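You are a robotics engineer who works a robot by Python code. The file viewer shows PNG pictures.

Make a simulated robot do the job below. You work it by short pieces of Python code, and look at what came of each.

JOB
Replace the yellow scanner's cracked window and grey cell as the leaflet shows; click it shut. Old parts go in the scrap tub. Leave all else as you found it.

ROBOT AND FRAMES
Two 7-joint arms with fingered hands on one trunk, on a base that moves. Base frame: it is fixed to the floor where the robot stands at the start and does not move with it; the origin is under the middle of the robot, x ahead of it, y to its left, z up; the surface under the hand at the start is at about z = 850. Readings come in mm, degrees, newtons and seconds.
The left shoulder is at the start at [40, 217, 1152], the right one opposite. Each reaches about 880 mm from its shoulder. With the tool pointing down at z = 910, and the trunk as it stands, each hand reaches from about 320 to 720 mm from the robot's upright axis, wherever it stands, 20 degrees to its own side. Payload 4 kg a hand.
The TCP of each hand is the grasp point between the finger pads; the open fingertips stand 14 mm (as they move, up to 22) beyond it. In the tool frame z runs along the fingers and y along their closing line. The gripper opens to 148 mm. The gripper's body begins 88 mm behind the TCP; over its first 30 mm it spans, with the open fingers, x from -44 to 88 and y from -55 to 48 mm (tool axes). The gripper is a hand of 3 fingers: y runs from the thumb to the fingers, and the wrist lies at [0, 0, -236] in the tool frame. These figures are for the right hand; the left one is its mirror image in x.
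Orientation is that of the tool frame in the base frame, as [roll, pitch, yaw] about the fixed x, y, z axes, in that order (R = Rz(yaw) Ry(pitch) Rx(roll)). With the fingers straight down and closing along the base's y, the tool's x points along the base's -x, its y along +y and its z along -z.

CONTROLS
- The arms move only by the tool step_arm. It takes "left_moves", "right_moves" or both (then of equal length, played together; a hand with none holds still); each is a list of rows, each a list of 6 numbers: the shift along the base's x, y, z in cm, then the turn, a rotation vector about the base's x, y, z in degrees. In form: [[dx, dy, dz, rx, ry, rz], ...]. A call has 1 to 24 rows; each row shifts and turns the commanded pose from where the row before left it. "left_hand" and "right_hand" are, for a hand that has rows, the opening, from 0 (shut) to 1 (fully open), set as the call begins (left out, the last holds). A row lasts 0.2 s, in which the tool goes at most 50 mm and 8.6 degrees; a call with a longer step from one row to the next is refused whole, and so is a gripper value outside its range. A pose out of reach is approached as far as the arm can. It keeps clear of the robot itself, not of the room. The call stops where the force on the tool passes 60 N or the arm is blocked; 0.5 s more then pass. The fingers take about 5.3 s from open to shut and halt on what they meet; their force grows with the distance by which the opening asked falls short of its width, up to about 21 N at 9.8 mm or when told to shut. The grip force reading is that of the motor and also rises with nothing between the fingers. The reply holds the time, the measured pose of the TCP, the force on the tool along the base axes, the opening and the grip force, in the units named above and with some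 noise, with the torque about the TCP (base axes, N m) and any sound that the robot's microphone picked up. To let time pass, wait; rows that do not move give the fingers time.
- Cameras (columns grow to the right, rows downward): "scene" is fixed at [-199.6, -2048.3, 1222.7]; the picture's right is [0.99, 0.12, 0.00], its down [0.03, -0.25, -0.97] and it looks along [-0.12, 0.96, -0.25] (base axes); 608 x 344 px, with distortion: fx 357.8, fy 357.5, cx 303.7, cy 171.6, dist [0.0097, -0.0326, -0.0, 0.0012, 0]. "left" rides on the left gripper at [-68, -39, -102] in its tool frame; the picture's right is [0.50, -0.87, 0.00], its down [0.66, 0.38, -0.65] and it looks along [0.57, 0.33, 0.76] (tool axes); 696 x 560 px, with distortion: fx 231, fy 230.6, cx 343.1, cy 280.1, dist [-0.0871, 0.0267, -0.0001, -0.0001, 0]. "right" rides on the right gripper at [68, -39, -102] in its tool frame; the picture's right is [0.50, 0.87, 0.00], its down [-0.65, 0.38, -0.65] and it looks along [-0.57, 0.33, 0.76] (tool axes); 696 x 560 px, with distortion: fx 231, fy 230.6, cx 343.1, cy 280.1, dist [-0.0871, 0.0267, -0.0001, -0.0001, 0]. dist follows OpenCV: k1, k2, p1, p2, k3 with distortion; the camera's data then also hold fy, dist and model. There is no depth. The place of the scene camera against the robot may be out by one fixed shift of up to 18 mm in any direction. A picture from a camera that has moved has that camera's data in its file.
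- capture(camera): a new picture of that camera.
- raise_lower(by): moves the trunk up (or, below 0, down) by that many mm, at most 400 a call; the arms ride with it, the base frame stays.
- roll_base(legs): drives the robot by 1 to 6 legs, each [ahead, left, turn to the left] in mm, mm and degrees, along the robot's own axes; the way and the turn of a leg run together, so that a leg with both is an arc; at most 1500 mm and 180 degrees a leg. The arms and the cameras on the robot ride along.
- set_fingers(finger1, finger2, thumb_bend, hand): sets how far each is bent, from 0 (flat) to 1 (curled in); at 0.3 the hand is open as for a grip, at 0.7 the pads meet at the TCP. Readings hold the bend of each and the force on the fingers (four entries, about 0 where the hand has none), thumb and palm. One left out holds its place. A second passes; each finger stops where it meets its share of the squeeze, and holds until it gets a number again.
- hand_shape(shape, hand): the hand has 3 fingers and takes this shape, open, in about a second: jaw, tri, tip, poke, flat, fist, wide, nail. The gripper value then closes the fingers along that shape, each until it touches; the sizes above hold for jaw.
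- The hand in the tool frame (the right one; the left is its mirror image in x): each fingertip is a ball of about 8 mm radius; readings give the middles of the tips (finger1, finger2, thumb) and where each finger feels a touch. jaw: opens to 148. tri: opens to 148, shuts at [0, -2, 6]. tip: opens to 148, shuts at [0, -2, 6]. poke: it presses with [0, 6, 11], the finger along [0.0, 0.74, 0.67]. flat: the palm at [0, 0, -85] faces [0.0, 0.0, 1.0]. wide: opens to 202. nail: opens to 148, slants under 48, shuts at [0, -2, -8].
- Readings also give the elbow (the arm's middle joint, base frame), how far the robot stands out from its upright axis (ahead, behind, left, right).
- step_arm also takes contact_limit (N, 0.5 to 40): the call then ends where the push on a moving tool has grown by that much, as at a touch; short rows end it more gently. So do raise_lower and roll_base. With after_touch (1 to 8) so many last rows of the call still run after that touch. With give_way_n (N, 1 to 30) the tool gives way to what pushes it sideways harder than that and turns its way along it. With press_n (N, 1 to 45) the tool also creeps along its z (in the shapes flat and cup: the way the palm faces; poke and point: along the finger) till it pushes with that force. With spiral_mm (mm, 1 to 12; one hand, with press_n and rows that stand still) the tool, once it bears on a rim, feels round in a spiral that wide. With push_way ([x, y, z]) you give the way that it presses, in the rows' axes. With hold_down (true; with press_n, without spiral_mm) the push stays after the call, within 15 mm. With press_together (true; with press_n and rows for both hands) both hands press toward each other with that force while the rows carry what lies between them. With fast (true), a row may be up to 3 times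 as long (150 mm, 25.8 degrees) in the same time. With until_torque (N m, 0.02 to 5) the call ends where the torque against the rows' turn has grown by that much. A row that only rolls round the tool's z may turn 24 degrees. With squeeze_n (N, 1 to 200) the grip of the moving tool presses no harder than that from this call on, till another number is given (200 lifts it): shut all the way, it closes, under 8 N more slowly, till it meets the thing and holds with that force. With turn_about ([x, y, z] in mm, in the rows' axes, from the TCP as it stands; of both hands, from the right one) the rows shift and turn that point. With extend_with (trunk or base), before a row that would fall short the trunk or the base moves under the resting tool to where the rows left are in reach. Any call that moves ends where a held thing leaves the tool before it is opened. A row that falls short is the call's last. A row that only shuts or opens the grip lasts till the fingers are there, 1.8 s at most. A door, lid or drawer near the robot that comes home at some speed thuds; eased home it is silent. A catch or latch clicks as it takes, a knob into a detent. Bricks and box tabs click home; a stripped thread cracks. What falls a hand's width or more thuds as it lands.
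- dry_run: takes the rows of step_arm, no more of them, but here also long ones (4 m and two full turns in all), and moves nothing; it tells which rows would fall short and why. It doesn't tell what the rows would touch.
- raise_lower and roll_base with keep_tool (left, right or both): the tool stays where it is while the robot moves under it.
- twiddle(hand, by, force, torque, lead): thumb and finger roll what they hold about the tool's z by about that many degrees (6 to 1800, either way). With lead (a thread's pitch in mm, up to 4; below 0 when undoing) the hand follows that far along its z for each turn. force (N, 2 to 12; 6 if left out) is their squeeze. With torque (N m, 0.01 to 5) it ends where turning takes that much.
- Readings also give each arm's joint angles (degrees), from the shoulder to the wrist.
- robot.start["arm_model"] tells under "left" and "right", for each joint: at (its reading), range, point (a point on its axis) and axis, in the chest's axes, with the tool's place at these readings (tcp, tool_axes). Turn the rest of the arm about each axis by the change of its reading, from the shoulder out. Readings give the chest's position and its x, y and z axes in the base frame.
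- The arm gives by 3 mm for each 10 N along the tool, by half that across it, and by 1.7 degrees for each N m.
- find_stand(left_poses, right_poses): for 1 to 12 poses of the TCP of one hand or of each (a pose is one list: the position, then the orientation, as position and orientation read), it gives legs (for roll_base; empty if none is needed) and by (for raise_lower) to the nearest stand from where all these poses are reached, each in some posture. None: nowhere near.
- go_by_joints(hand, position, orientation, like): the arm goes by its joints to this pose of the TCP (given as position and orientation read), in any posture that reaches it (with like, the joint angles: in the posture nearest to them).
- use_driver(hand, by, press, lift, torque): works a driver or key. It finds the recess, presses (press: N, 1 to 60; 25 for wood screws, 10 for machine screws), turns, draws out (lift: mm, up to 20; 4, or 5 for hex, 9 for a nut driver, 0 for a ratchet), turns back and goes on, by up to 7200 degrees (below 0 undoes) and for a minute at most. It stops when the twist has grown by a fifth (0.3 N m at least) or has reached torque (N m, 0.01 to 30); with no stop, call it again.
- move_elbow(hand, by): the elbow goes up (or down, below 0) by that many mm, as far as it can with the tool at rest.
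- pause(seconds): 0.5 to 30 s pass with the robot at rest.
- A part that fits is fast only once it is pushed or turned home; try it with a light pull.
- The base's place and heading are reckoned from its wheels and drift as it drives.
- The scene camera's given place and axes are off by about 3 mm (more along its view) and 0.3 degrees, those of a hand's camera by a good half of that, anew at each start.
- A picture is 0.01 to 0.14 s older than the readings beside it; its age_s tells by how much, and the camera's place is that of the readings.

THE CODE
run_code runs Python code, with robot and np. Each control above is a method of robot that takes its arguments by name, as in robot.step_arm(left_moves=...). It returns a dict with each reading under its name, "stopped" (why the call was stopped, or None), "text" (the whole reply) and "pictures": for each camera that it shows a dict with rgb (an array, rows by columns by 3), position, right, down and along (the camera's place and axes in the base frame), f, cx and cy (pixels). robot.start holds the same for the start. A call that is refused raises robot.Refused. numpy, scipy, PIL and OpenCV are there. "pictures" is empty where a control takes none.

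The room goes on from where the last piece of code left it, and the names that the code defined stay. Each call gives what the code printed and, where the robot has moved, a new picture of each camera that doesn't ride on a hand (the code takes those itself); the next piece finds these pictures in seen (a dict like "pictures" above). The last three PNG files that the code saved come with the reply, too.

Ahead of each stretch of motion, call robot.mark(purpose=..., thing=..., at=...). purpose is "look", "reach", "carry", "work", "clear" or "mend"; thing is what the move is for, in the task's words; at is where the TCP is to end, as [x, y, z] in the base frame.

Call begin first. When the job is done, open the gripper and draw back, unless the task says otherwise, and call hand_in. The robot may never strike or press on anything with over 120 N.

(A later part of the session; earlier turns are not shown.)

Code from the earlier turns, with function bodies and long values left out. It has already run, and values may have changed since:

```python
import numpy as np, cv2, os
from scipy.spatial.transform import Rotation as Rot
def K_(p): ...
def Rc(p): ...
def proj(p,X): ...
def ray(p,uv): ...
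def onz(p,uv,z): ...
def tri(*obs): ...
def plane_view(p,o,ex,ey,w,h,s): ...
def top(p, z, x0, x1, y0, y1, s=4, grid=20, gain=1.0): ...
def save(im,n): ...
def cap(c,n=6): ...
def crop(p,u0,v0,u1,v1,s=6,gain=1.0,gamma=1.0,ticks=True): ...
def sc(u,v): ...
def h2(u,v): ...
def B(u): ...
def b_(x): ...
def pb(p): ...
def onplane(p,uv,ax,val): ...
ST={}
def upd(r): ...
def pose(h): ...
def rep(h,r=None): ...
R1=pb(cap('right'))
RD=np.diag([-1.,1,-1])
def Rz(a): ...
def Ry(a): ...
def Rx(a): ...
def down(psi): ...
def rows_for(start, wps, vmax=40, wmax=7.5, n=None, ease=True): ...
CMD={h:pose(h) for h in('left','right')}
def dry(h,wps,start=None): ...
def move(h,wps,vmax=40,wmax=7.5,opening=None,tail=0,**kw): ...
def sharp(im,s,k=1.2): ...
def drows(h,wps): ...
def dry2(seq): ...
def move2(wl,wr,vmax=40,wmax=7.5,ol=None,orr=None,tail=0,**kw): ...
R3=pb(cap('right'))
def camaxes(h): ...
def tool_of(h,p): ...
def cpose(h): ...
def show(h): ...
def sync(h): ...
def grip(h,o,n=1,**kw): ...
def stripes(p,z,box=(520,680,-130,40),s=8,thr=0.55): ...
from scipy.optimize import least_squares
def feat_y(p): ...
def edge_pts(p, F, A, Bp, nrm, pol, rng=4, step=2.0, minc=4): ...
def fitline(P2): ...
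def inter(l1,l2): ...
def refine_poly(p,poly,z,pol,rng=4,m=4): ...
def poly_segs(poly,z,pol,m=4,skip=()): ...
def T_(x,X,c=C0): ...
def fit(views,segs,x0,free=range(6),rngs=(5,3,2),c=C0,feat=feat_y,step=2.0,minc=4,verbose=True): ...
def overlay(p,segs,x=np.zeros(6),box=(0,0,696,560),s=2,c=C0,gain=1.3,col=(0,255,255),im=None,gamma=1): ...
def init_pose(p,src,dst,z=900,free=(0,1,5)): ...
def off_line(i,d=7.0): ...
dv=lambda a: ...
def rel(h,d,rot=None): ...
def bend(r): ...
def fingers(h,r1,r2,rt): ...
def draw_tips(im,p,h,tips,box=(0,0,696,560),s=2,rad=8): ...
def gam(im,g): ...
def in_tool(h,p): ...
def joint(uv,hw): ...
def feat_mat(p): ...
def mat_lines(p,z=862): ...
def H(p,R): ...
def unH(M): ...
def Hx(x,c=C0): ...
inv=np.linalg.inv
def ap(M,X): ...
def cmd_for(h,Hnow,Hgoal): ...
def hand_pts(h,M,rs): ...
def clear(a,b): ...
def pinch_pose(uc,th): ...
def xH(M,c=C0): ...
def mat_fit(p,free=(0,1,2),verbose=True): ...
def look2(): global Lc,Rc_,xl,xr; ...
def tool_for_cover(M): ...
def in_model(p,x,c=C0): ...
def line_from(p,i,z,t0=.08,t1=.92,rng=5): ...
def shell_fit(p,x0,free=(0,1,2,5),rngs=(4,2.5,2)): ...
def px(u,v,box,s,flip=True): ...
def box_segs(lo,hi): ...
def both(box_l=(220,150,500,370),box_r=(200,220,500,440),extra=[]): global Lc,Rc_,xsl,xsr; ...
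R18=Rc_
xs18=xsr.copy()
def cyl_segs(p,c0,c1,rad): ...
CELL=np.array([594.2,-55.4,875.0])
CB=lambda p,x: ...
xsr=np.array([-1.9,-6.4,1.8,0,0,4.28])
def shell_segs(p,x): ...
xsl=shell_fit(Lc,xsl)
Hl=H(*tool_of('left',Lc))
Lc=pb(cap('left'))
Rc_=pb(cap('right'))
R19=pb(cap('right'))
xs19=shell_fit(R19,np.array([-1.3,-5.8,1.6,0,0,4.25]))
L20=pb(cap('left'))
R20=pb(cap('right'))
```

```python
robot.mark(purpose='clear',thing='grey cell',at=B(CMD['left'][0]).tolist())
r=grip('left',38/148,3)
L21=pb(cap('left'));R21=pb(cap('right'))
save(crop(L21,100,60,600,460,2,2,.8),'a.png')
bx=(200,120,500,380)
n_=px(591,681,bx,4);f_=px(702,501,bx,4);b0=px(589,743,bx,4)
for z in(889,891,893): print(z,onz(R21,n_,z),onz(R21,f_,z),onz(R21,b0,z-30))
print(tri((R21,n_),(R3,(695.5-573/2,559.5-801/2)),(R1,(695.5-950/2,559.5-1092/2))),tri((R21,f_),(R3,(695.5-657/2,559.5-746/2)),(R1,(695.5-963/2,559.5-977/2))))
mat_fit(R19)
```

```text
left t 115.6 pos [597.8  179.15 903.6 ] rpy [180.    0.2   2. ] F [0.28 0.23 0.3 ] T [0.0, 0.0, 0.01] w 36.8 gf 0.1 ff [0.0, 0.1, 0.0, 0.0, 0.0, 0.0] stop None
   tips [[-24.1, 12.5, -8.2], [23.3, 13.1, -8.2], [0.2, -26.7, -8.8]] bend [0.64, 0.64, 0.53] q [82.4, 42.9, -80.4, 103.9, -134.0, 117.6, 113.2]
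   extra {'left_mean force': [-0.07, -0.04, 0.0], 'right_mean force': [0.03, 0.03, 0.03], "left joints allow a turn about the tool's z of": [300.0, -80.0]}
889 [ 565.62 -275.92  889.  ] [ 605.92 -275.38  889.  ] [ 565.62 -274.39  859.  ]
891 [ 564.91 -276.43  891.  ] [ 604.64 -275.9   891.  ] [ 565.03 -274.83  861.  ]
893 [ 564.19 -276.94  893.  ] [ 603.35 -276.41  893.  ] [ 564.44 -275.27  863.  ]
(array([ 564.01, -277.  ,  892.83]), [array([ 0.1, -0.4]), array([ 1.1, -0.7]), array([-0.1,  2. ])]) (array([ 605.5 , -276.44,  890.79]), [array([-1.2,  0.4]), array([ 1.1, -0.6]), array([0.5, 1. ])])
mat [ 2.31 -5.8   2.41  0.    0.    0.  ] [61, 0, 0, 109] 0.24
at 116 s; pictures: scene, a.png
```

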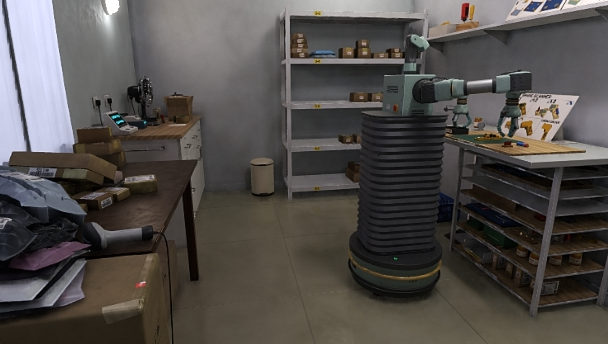

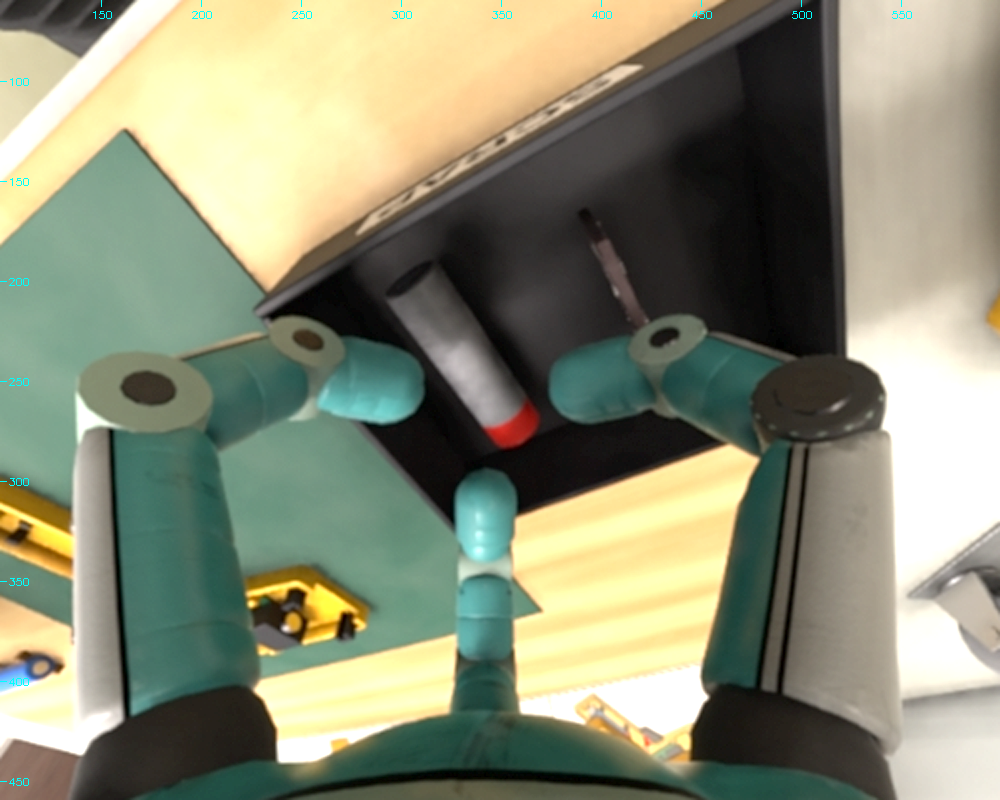

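```python
Hr=H(*tool_of('right',R21)); print(Hr[:3,3])
tg=cmd_for('right',Hr,H([584.5,-272.8,891.8],down(.6)))
robot.mark(purpose='reach',thing='new window',at=B(tg[0]).tolist())
r=move('right',[(tg[0]+[0,0,16],tg[1]),tg],vmax=10,contact_limit=3.5)
R22=pb(cap('right'))
Hr=H(*tool_of('right',R22)); print(Hr[:3,3])
NW=box_segs([564.5,-277.6,861.5],[604.5,-274.6,891.5])
save(overlay(R22,NW,box=(280,180,410,310),s=8,gain=1.5),'a.png')
```

```text
[ 582.34 -272.75  928.82]
right t 117.7 pos [ 586.06 -272.77  892.1 ] rpy [ 179.9   -0.1 -179.4] F [0.4  0.29 0.7 ] T [-0.02, -0.03, 0.02] w 24.3 gf 0.1 ff [0.0, 0.1, 0.1, 0.0, 0.0, 0.0] stop None
   tips [[17.8, 9.6, 5.3], [-17.4, 10.3, 5.7], [-0.1, -20.9, 6.6]] bend [0.63, 0.63, 0.63] q [95.5, 45.8, -101.7, 106.2, -118.3, 97.6, 119.2]
   extra {"right joints allow a turn about the tool's z of": [80.0, -290.0]}
[ 586.28 -274.01  892.53]
at 118 s; pictures: scene, a.png
```

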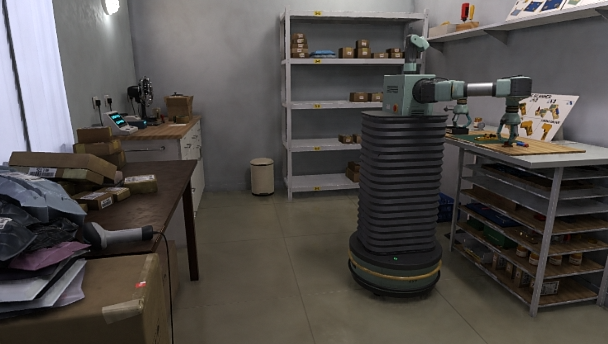

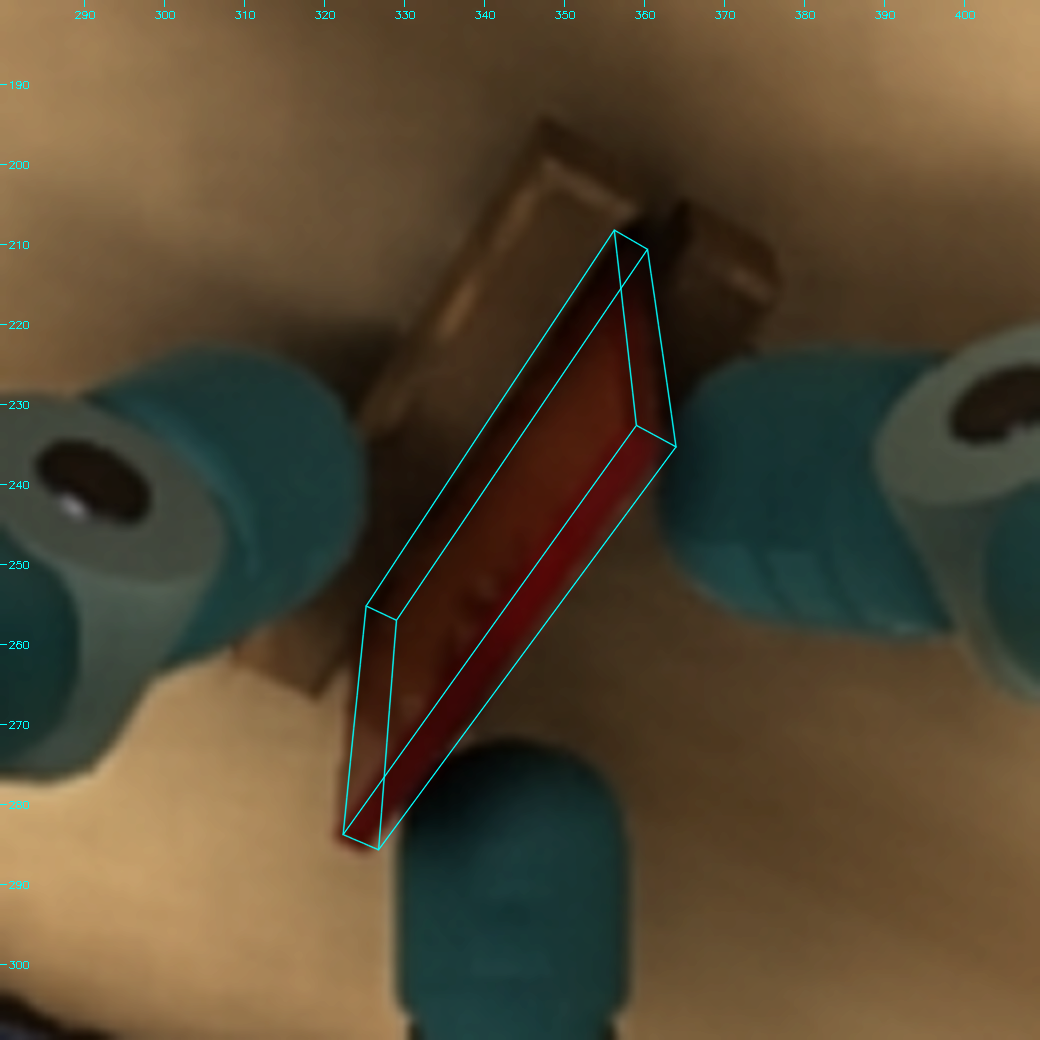

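```python
r=grip('right',0.0,3,squeeze_n=10)
R23=pb(cap('right'))
save(overlay(R23,NW,box=(280,180,410,310),s=8,gain=1.8),'a.png')
robot.mark(purpose='carry',thing='new window',at=B([696,27,925]).tolist())
r=move('right',[rel('right',[0,0,45])],vmax=14)
R24=pb(cap('right'))
save(crop(R24,280,180,410,310,8,1.5),'b.png')
```

```text
right t 119.5 pos [ 586.4  -272.35  891.8 ] rpy [ 179.8   -0.1 -179.4] F [ 1.16  0.38 -0.1 ] T [-0.01, 0.01, 0.0] w 2.7 gf 9.7 ff [9.2, 9.1, 0.0, 0.0, 10.5, 0.0] stop None
   tips [[6.1, 3.7, 6.4], [-6.4, 3.7, 5.0], [-0.2, -10.2, 5.7]] bend [0.7, 0.7, 0.69] q [95.5, 45.7, -101.7, 106.1, -118.3, 97.6, 119.2]
   extra {'left_mean force': [0.05, 0.01, 0.12], 'right_mean force': [0.01, 0.03, 0.16], 'right_touch': [[2.6, 1.4, 5.9], [-3.8, 0.6, 6.7], [-0.1, -3.7, 5.8]], "right joints allow a turn about the tool's z of": [80.0, -290.0]}
right t 120.8 pos [ 584.01 -274.34  936.2 ] rpy [ 179.8    0.  -179.4] F [ 0.14 -0.57  0.  ] T [-0.01, 0.02, 0.0] w 2.7 gf 10.3 ff [9.2, 8.8, 0.0, 0.1, 11.1, 0.0] stop None
   tips [[6.1, 3.7, 6.4], [-6.4, 3.7, 5.0], [-0.2, -10.2, 5.7]] bend [0.7, 0.7, 0.69] q [100.6, 46.1, -100.5, 106.6, -115.8, 102.5, 116.7]
   extra {'right_touch': [[4.4, 0.8, 5.4], [-4.2, 0.8, 5.8], [0.0, -4.8, 6.1]], "right joints allow a turn about the tool's z of": [90.0, -290.0]}
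at 121 s; pictures: scene, a.png, b.png
```

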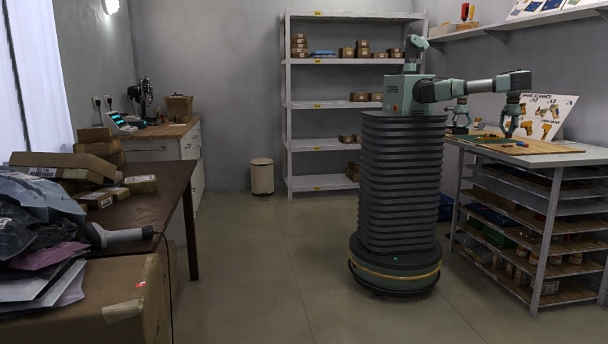

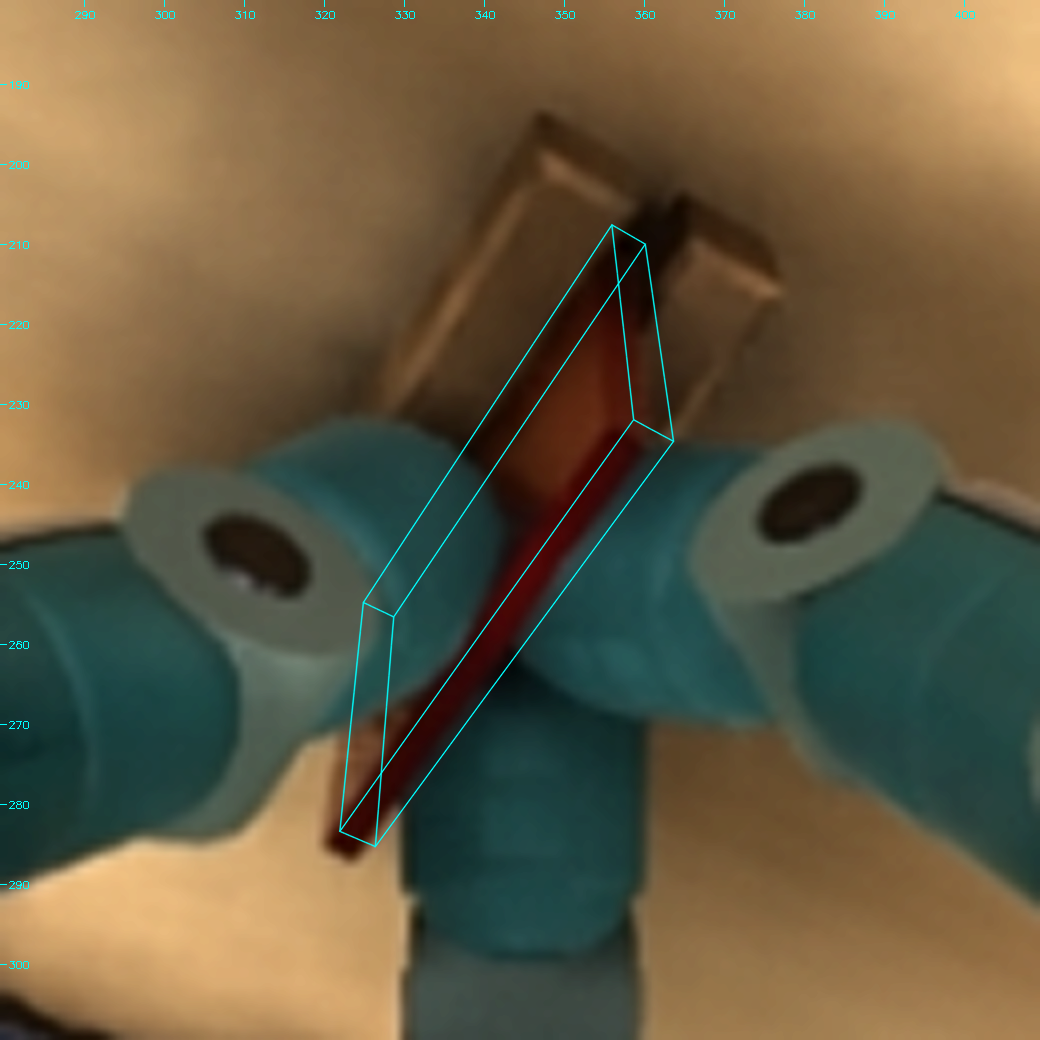

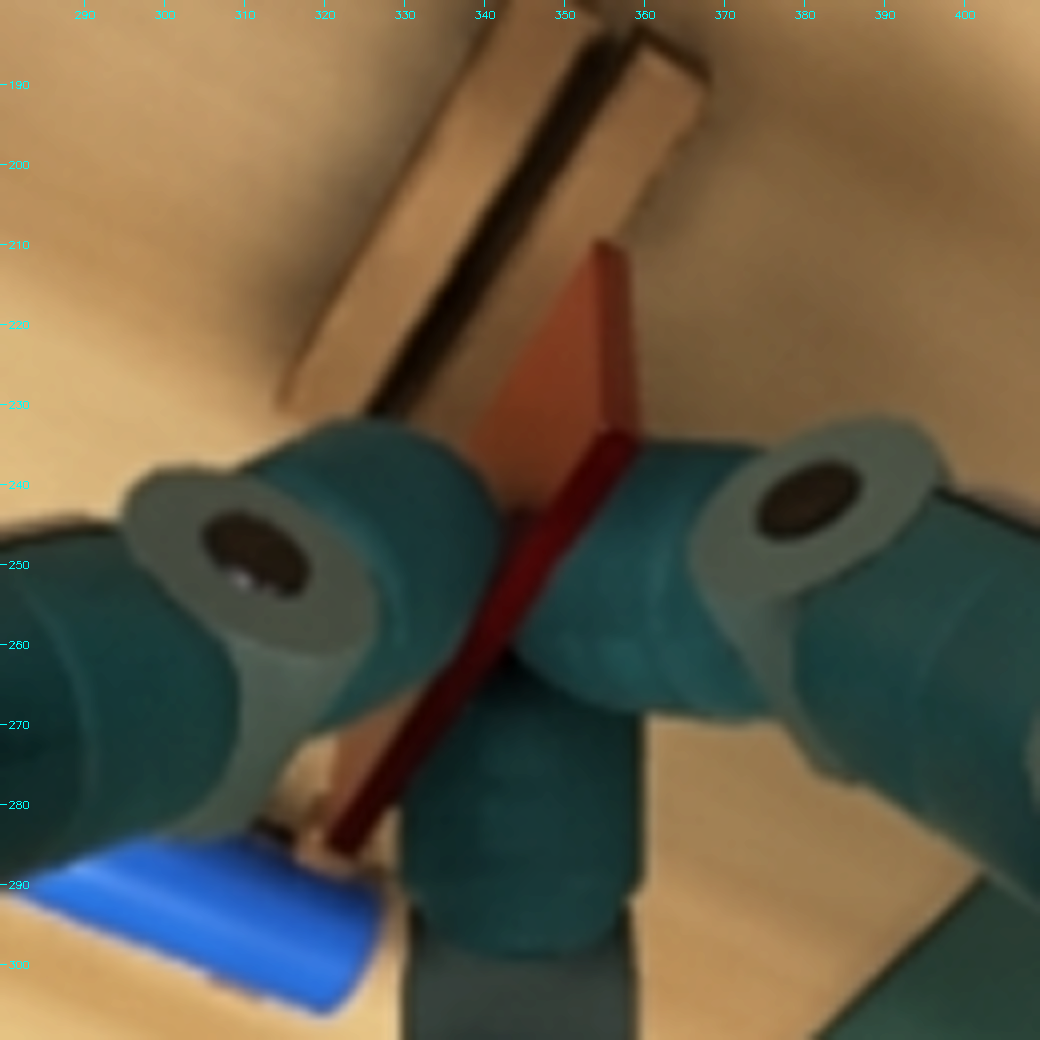

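```python
WC=np.array([698.7,28.7,880.7])   # window centre in the shell model
bx=(280,180,410,310)
Wp=np.array([[-20,-1.3,-15],[-20,1.3,-15],[-20,-1.3,15],[-20,1.3,15],[20,-1.3,15],[20,1.3,15]])
uvw=np.array([px(*q,bx,8,False) for q in[(594,238),(627,252),(606,426),(641,441),(324,843),(353,860)]])
Hr=H(*tool_of('right',R24))
H0=inv(H(*tool_of('right',R22)))@H([585.1,-276.7,876.5],np.eye(3))
def Hy(y): return H(y[:3],Rot.from_euler('xyz',y[3:],degrees=True).as_matrix())
s_=least_squares(lambda y:np.r_[(proj(R24,ap(Hr@H0@Hy(y),Wp))-uvw).ravel(),.4*y[2],.3*y[4]],np.zeros(6)); print(s_.x,s_.fun)
HW=H0@Hy(s_.x)  # window in tool
Hseat=Hx(xs19)@H(WC,np.eye(3))@inv(HW)
tg=cmd_for('right',Hr,Hseat); print(tg[0],Rot.from_matrix(tg[1]@RD.T).as_euler('xyz',degrees=True))
wp=[([625,-170,945],down(1.5)),(tg[0]+[-4,-12,42],tg[1]),(tg[0]+[0,0,30],tg[1])]
dry('right',wp+[tg])
robot.mark(purpose='carry',thing='new window',at=B(tg[0]).tolist())
r=move('right',wp,vmax=30,tail=1)
WS=box_segs([-20,-1.3,-15],[20,1.3,15])
def tf_segs(M,S): return [(ap(M,s[0]),ap(M,s[1]),None,0) for s in S]
def win_look():
    global Lc,Rc_,xsr,xsl,Hr
    Lc=pb(cap('left'));Rc_=pb(cap('right')); Hr=H(*tool_of('right',Rc_))
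    xsr=shell_fit(Rc_,xsr); xsl=shell_fit(Lc,xsl,(0,1,5))
    Wm=inv(Hx(xsr))@Hr@HW; print('window off seat',Wm[:3,3]-WC,Rot.from_matrix(Wm[:3,:3]).as_euler('xyz',degrees=True))
    S=tf_segs(H(WC,np.eye(3)),WS)
    im=overlay(Rc_,shell_segs(Rc_,xsr)+S,xsr,(130,20,450,320),3.5,gain=1.6); save(overlay(Rc_,tf_segs(Wm,WS),xsr,(130,20,450,320),3.5,im=im,col=(255,0,255)),'a.png')
    save(crop(Rc_,290,170,400,290,9,2.2,.75),'b.png')
    bl=(200,330,310,420); im=overlay(Lc,shell_segs(Lc,xsl)+S,xsl,bl,7,gain=1.6); im=overlay(Lc,tf_segs(Wm,WS),xsl,bl,7,im=im,col=(255,0,255))
    save(np.hstack([im,crop(Lc,*bl,7,2,.8)])[::-1,::-1].copy(),'c.png'); return Wm
xsr=xs19.copy(); xsl=xs19+[0,2.5,-1.2,0,0,0]
Wm=win_look()
```

```text
[ 0.16 -0.78  0.96  1.56 -0.65  0.97] [ 0.2  -0.11 -0.25  0.2  -0.05 -0.19 -0.01  0.28 -0.08  0.1   0.2  -0.35
  0.38 -0.19]
[699.6   26.01 898.25] [-1.87  0.69  2.4 ]
every row is in reach
right fingertips at the last pose, as now bent (base frame): [[653.0, 233.0, 891.0], [664.0, 237.0, 892.0], [663.0, 222.0, 892.0]]
right t 124.5 pos [696.9   27.86 927.8 ] rpy [-178.2   -1.1 -177.9] F [-0.28 -0.23 -0.4 ] T [0.02, -0.01, 0.02] w 2.7 gf 10.1 ff [9.8, 9.7, 0.2, 0.0, 10.6, 0.0] stop None
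   tips [[6.1, 4.5, 5.3], [-6.4, 3.7, 5.0], [-0.2, -10.2, 5.7]] bend [0.7, 0.7, 0.69] q [95.5, -10.3, -101.1, 41.4, -111.8, 106.5, 104.4]
   extra {'right_touch': [[3.3, 1.7, 6.3], [-2.3, 0.9, 5.3], [0.5, -5.1, 6.5]], "right joints allow a turn about the tool's z of": [70.0, -270.0]}
fit [-1.31 -8.01 -1.22  0.    0.    2.99] n 121 med 0.09
fit [ 1.97 -9.28  1.    0.    0.    3.05] n 120 med 0.23
window off seat [ 1.92  0.8  31.68] [-0.3   0.24 -0.33]
at 124 s; pictures: scene, a.png, b.png, c.png
```

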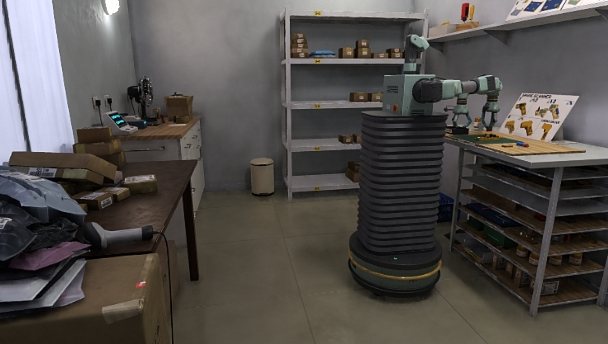

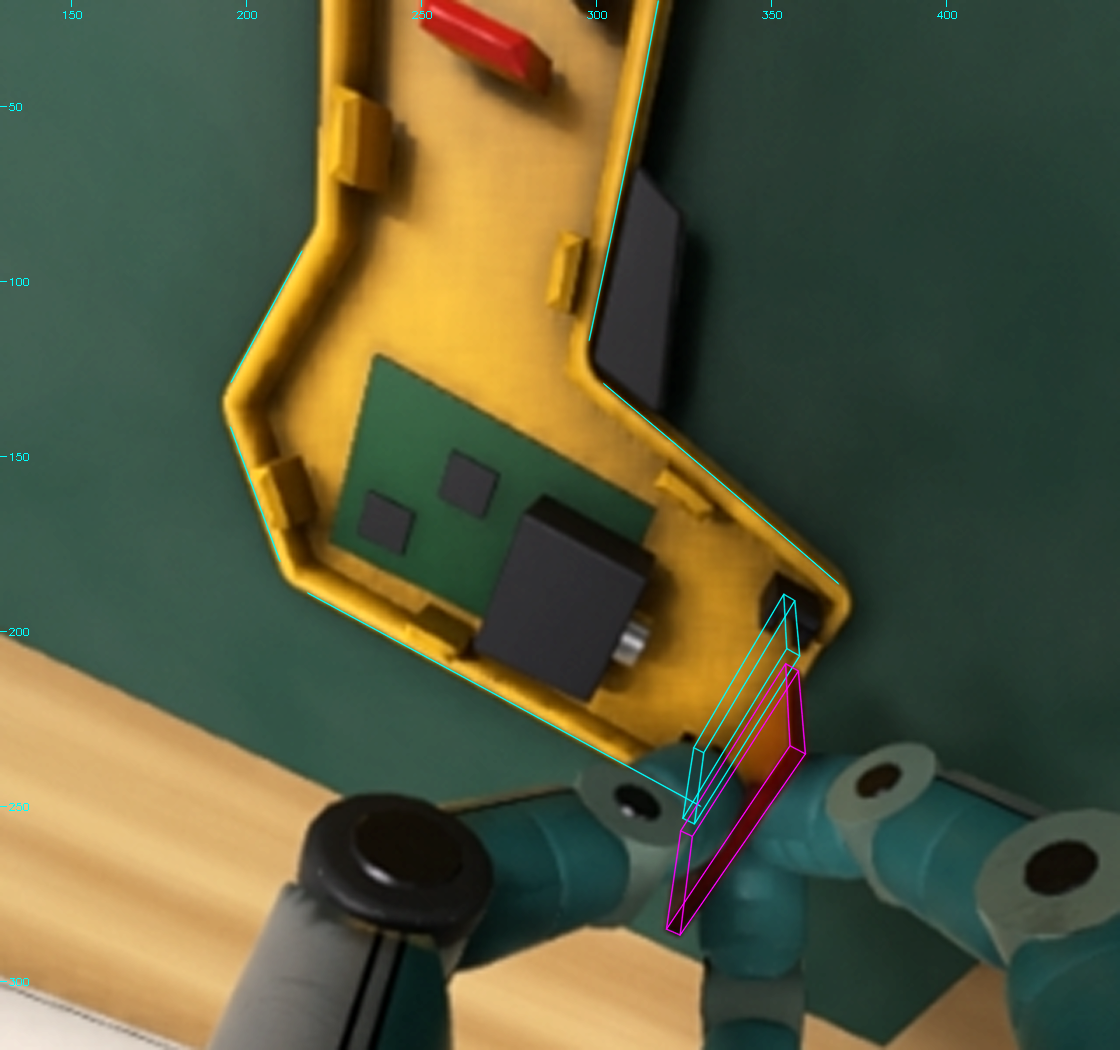

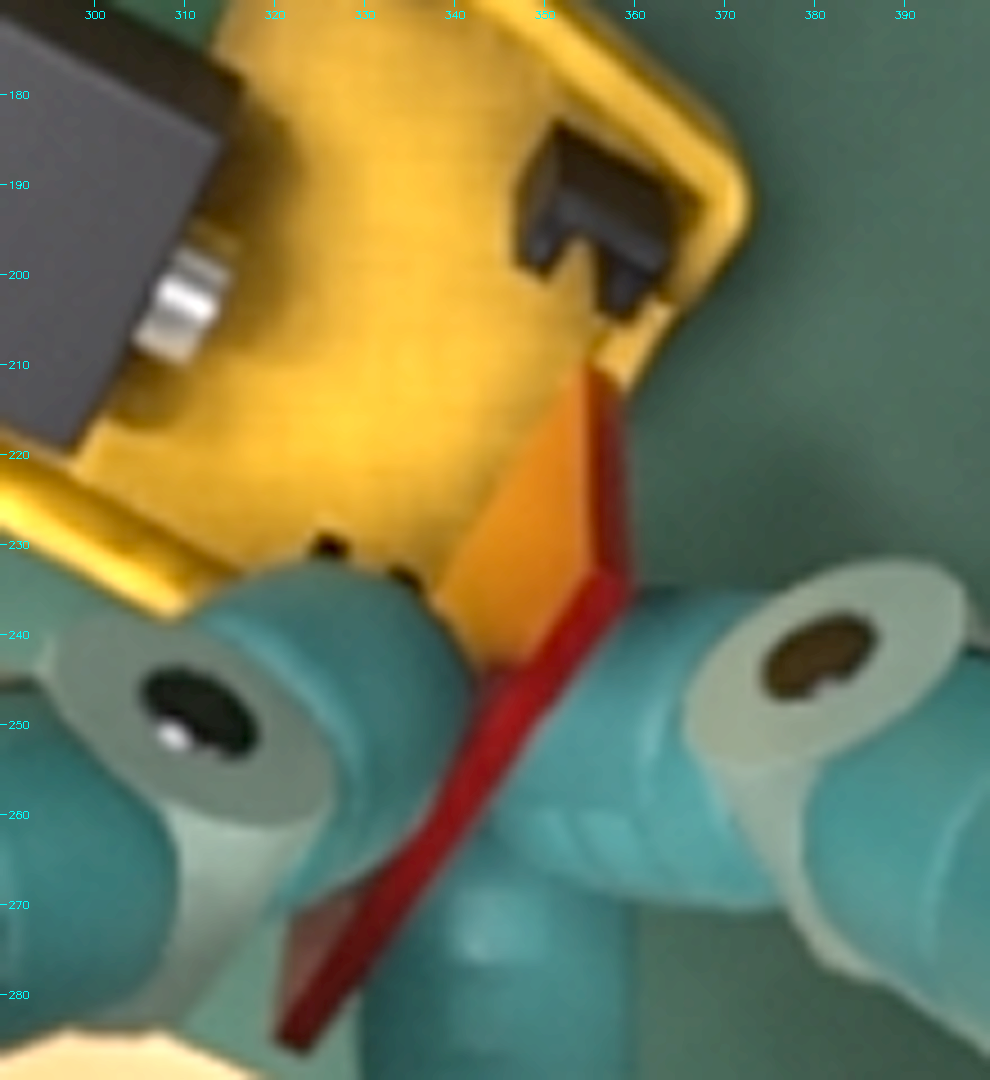

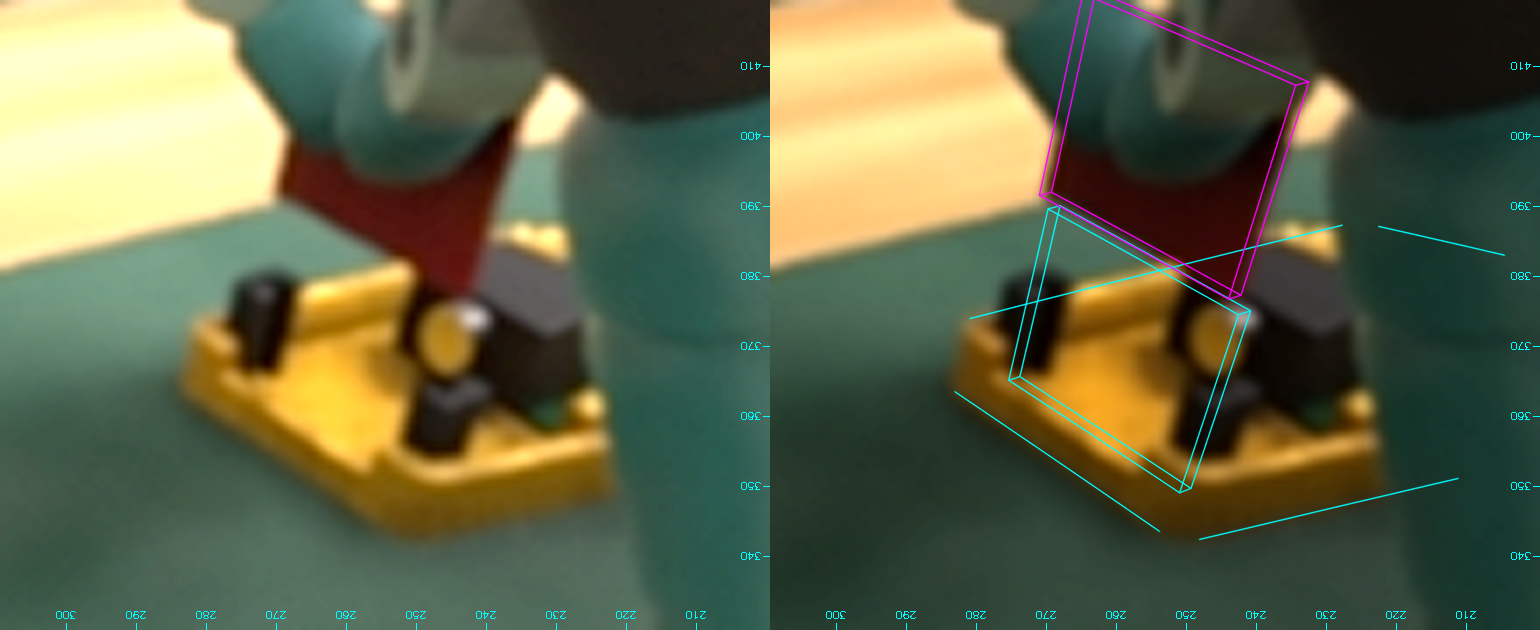

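```python
m=mat_fit(Rc_); ml=mat_fit(Lc)
M19=in_model(R19,xs19);M18=in_model(R18,xs18)
b18=(230,330,320,410)
for nm,q in(('near post inner cheek top',(320,272)),('far post inner cheek top',(787,412)),('far inner bottom',(715,615))):
    print(nm,onplane(M18,px(*q,b18,12),1,25.3))
x_alt=xsr.copy(); x_alt[2]=m[2]; x_alt=shell_fit(Rc_,x_alt,(0,1,5))
b=(290,170,400,290)
for x in(xsr,x_alt):
    M=in_model(Rc_,x); Wm=inv(Hx(x))@Hr@HW
    print('cheek tops',onz(M,px(537,255,b,9,False),883),onz(M,px(622,298,b,9,False),883),'notch end',onz(M,px(580,238,b,9,False),882),'far cheeks bottom',onz(M,px(331,537,b,9,False),865.8),onz(M,px(405,568,b,9,False),865.8))
    print('window bottom ends',ap(Wm,[[-20,0,-15],[20,0,-15]]))
```

```text
mat [-1.98 -3.36  0.36  0.    0.    0.  ] [92, 0, 21, 91] 0.13
mat [-0.56 -2.5   1.97  0.    0.    0.  ] [41, 97, 64, 68] 0.1
near post inner cheek top [679.5   25.3  882.33]
far post inner cheek top [717.23  25.3  881.95]
far inner bottom [716.22  25.3  864.98]
fit [-1.53 -7.7   0.36  0.    0.    3.26] n 121 med 0.32
cheek tops [680.35  24.82 883.  ] [680.02  31.79 883.  ] notch end [678.02  27.05 882.  ] far cheeks bottom [716.11  24.82 865.8 ] [715.55  31.88 865.8 ]
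window bottom ends [[680.56  29.53 897.47]
 [720.56  29.31 897.3 ]]
cheek tops [680.35  24.02 883.  ] [680.05  30.92 883.  ] notch end [678.06  26.25 882.  ] far cheeks bottom [715.81  23.89 865.8 ] [715.29  30.88 865.8 ]
window bottom ends [[681.06  29.02 895.88]
 [721.06  28.6  895.72]]
at 124 s; pictures: none, as the robot has not moved
```

```python
WC=np.array([698.55,28.35,880.7])
r=move('right',[rel('right',[-2.2,-1.2,-10.5],Rz(.3))],vmax=4,tail=1)
Wm=win_look()
```

```text
right t 125.6 pos [695.84  27.14 916.2 ] rpy [-178.3   -1.1 -177.3] F [-0.24  0.6  -0.5 ] T [0.02, 0.01, 0.02] w 2.7 gf 10.4 ff [9.8, 9.7, 0.0, 0.1, 10.6, 0.0] stop None
   tips [[6.1, 4.5, 5.3], [-6.4, 3.7, 5.0], [-0.2, -10.2, 5.7]] bend [0.7, 0.7, 0.69] q [94.5, -9.7, -101.1, 42.7, -112.1, 105.5, 105.1]
   extra {'right_touch': [[2.7, 1.4, 6.5], [-2.4, 1.7, 4.6], [-0.3, -5.0, 5.9]], "right joints allow a turn about the tool's z of": [70.0, -270.0]}
fit [-0.55 -7.29  0.12  0.    0.    2.91] n 116 med 0.09
fit [ 1.85 -9.17  1.    0.    0.    3.19] n 109 med 0.26
window off seat [ 0.35 -0.43 21.5 ] [-0.3   0.37  0.2 ]
at 126 s; pictures: scene, a.png, b.png, c.png
```

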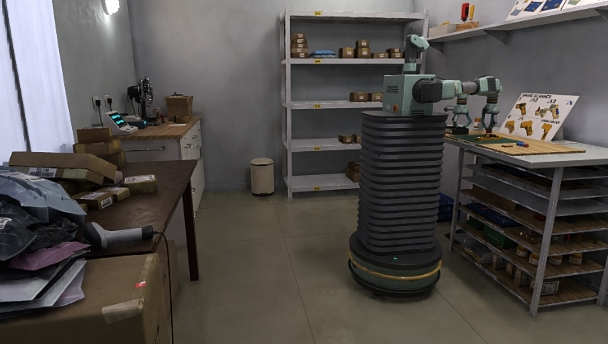

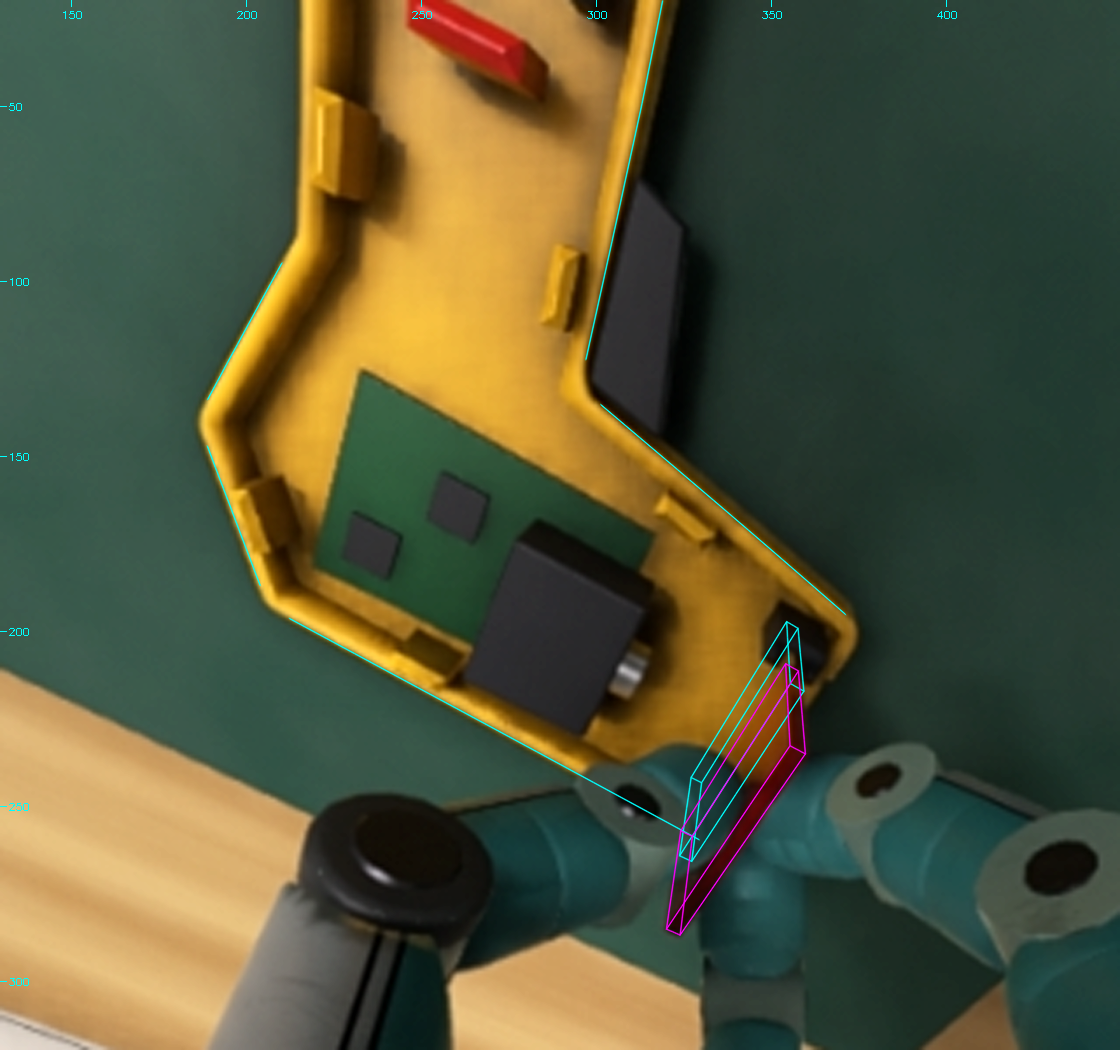

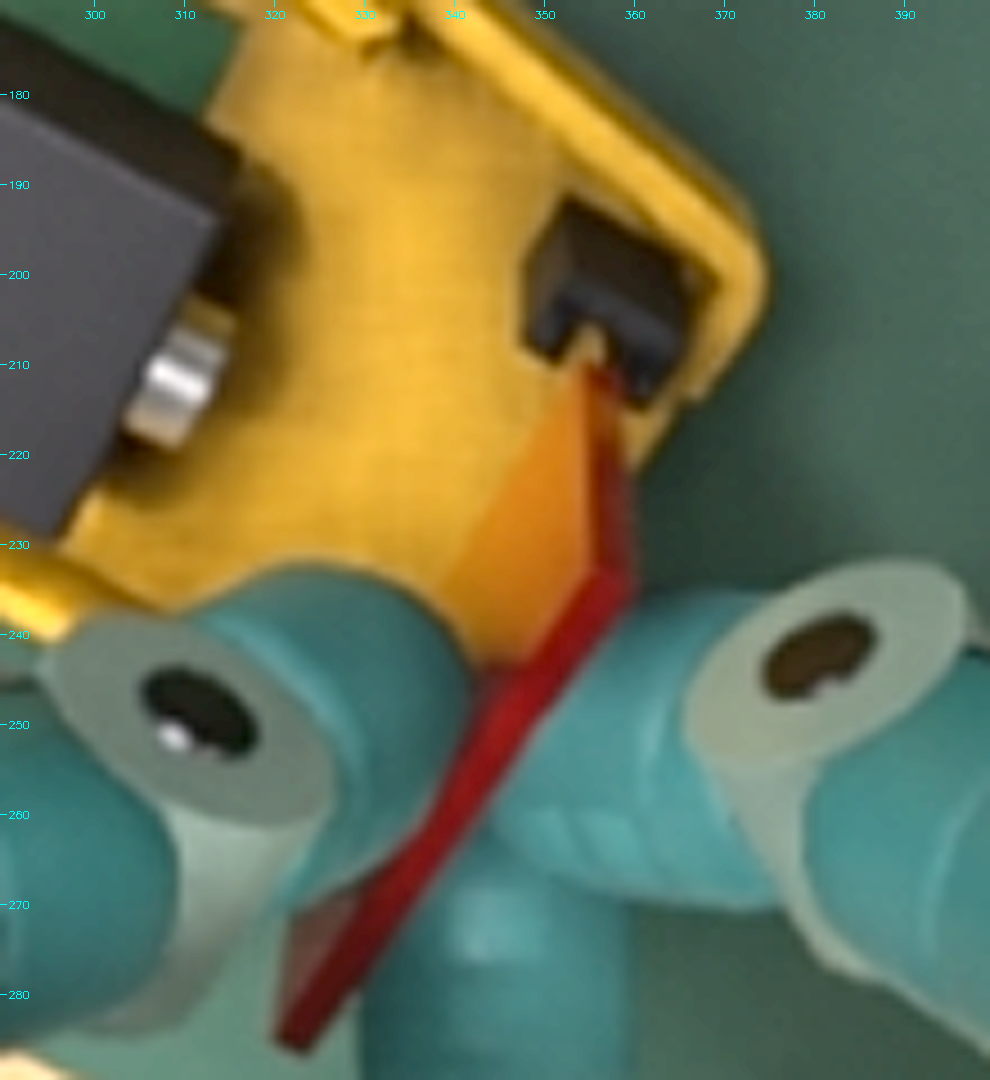

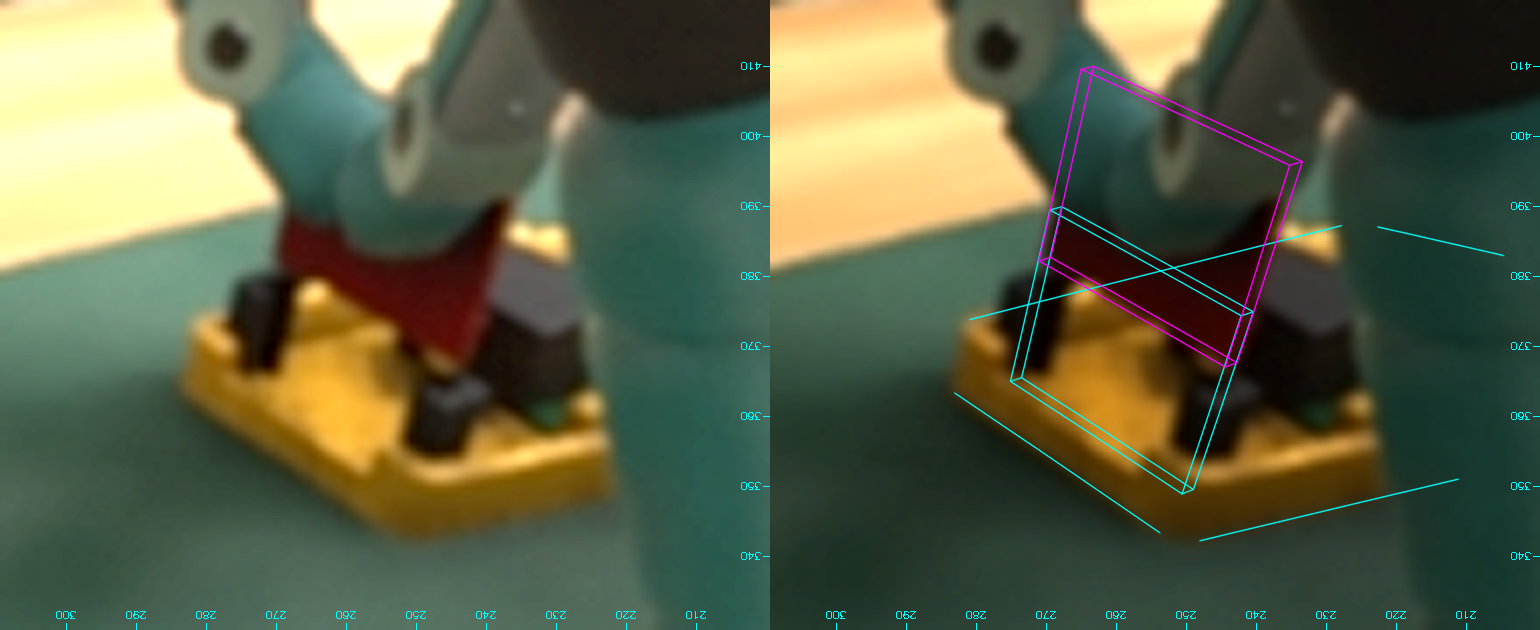

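```python
r=move('right',[rel('right',[-.3,.3,-11])],vmax=2.2,contact_limit=3,tail=2)
Wm=win_look()
```

```text
right t 127.3 pos [698.36  27.52 908.  ] rpy [-178.3   -1.1 -177.3] F [ 0.19 -0.06  0.6 ] T [0.01, -0.0, -0.01] w 2.7 gf 10.1 ff [10.1, 9.7, 0.0, 0.0, 10.5, 0.0] stop None
   tips [[6.1, 4.5, 5.3], [-6.4, 3.7, 5.0], [-0.2, -10.2, 5.7]] bend [0.7, 0.7, 0.69] q [93.4, -9.8, -101.3, 42.2, -112.3, 104.5, 105.2]
   extra {'left_mean force': [0.06, -0.03, 0.15], 'right_mean force': [-0.3, 0.14, 0.1], 'right_touch': [[2.8, 1.2, 5.7], [-2.9, 0.9, 4.9], [-0.7, -5.7, 5.0]], "right joints allow a turn about the tool's z of": [70.0, -270.0]}
fit [ 0.21 -7.03 -1.06  0.    0.    2.54] n 112 med 0.11
fit [ 2.23 -9.42  1.    0.    0.    2.95] n 105 med 0.34
window off seat [ 0.49 -0.64 10.98] [-0.2   0.24  0.57]
at 127 s; pictures: scene, a.png, b.png, c.png
```

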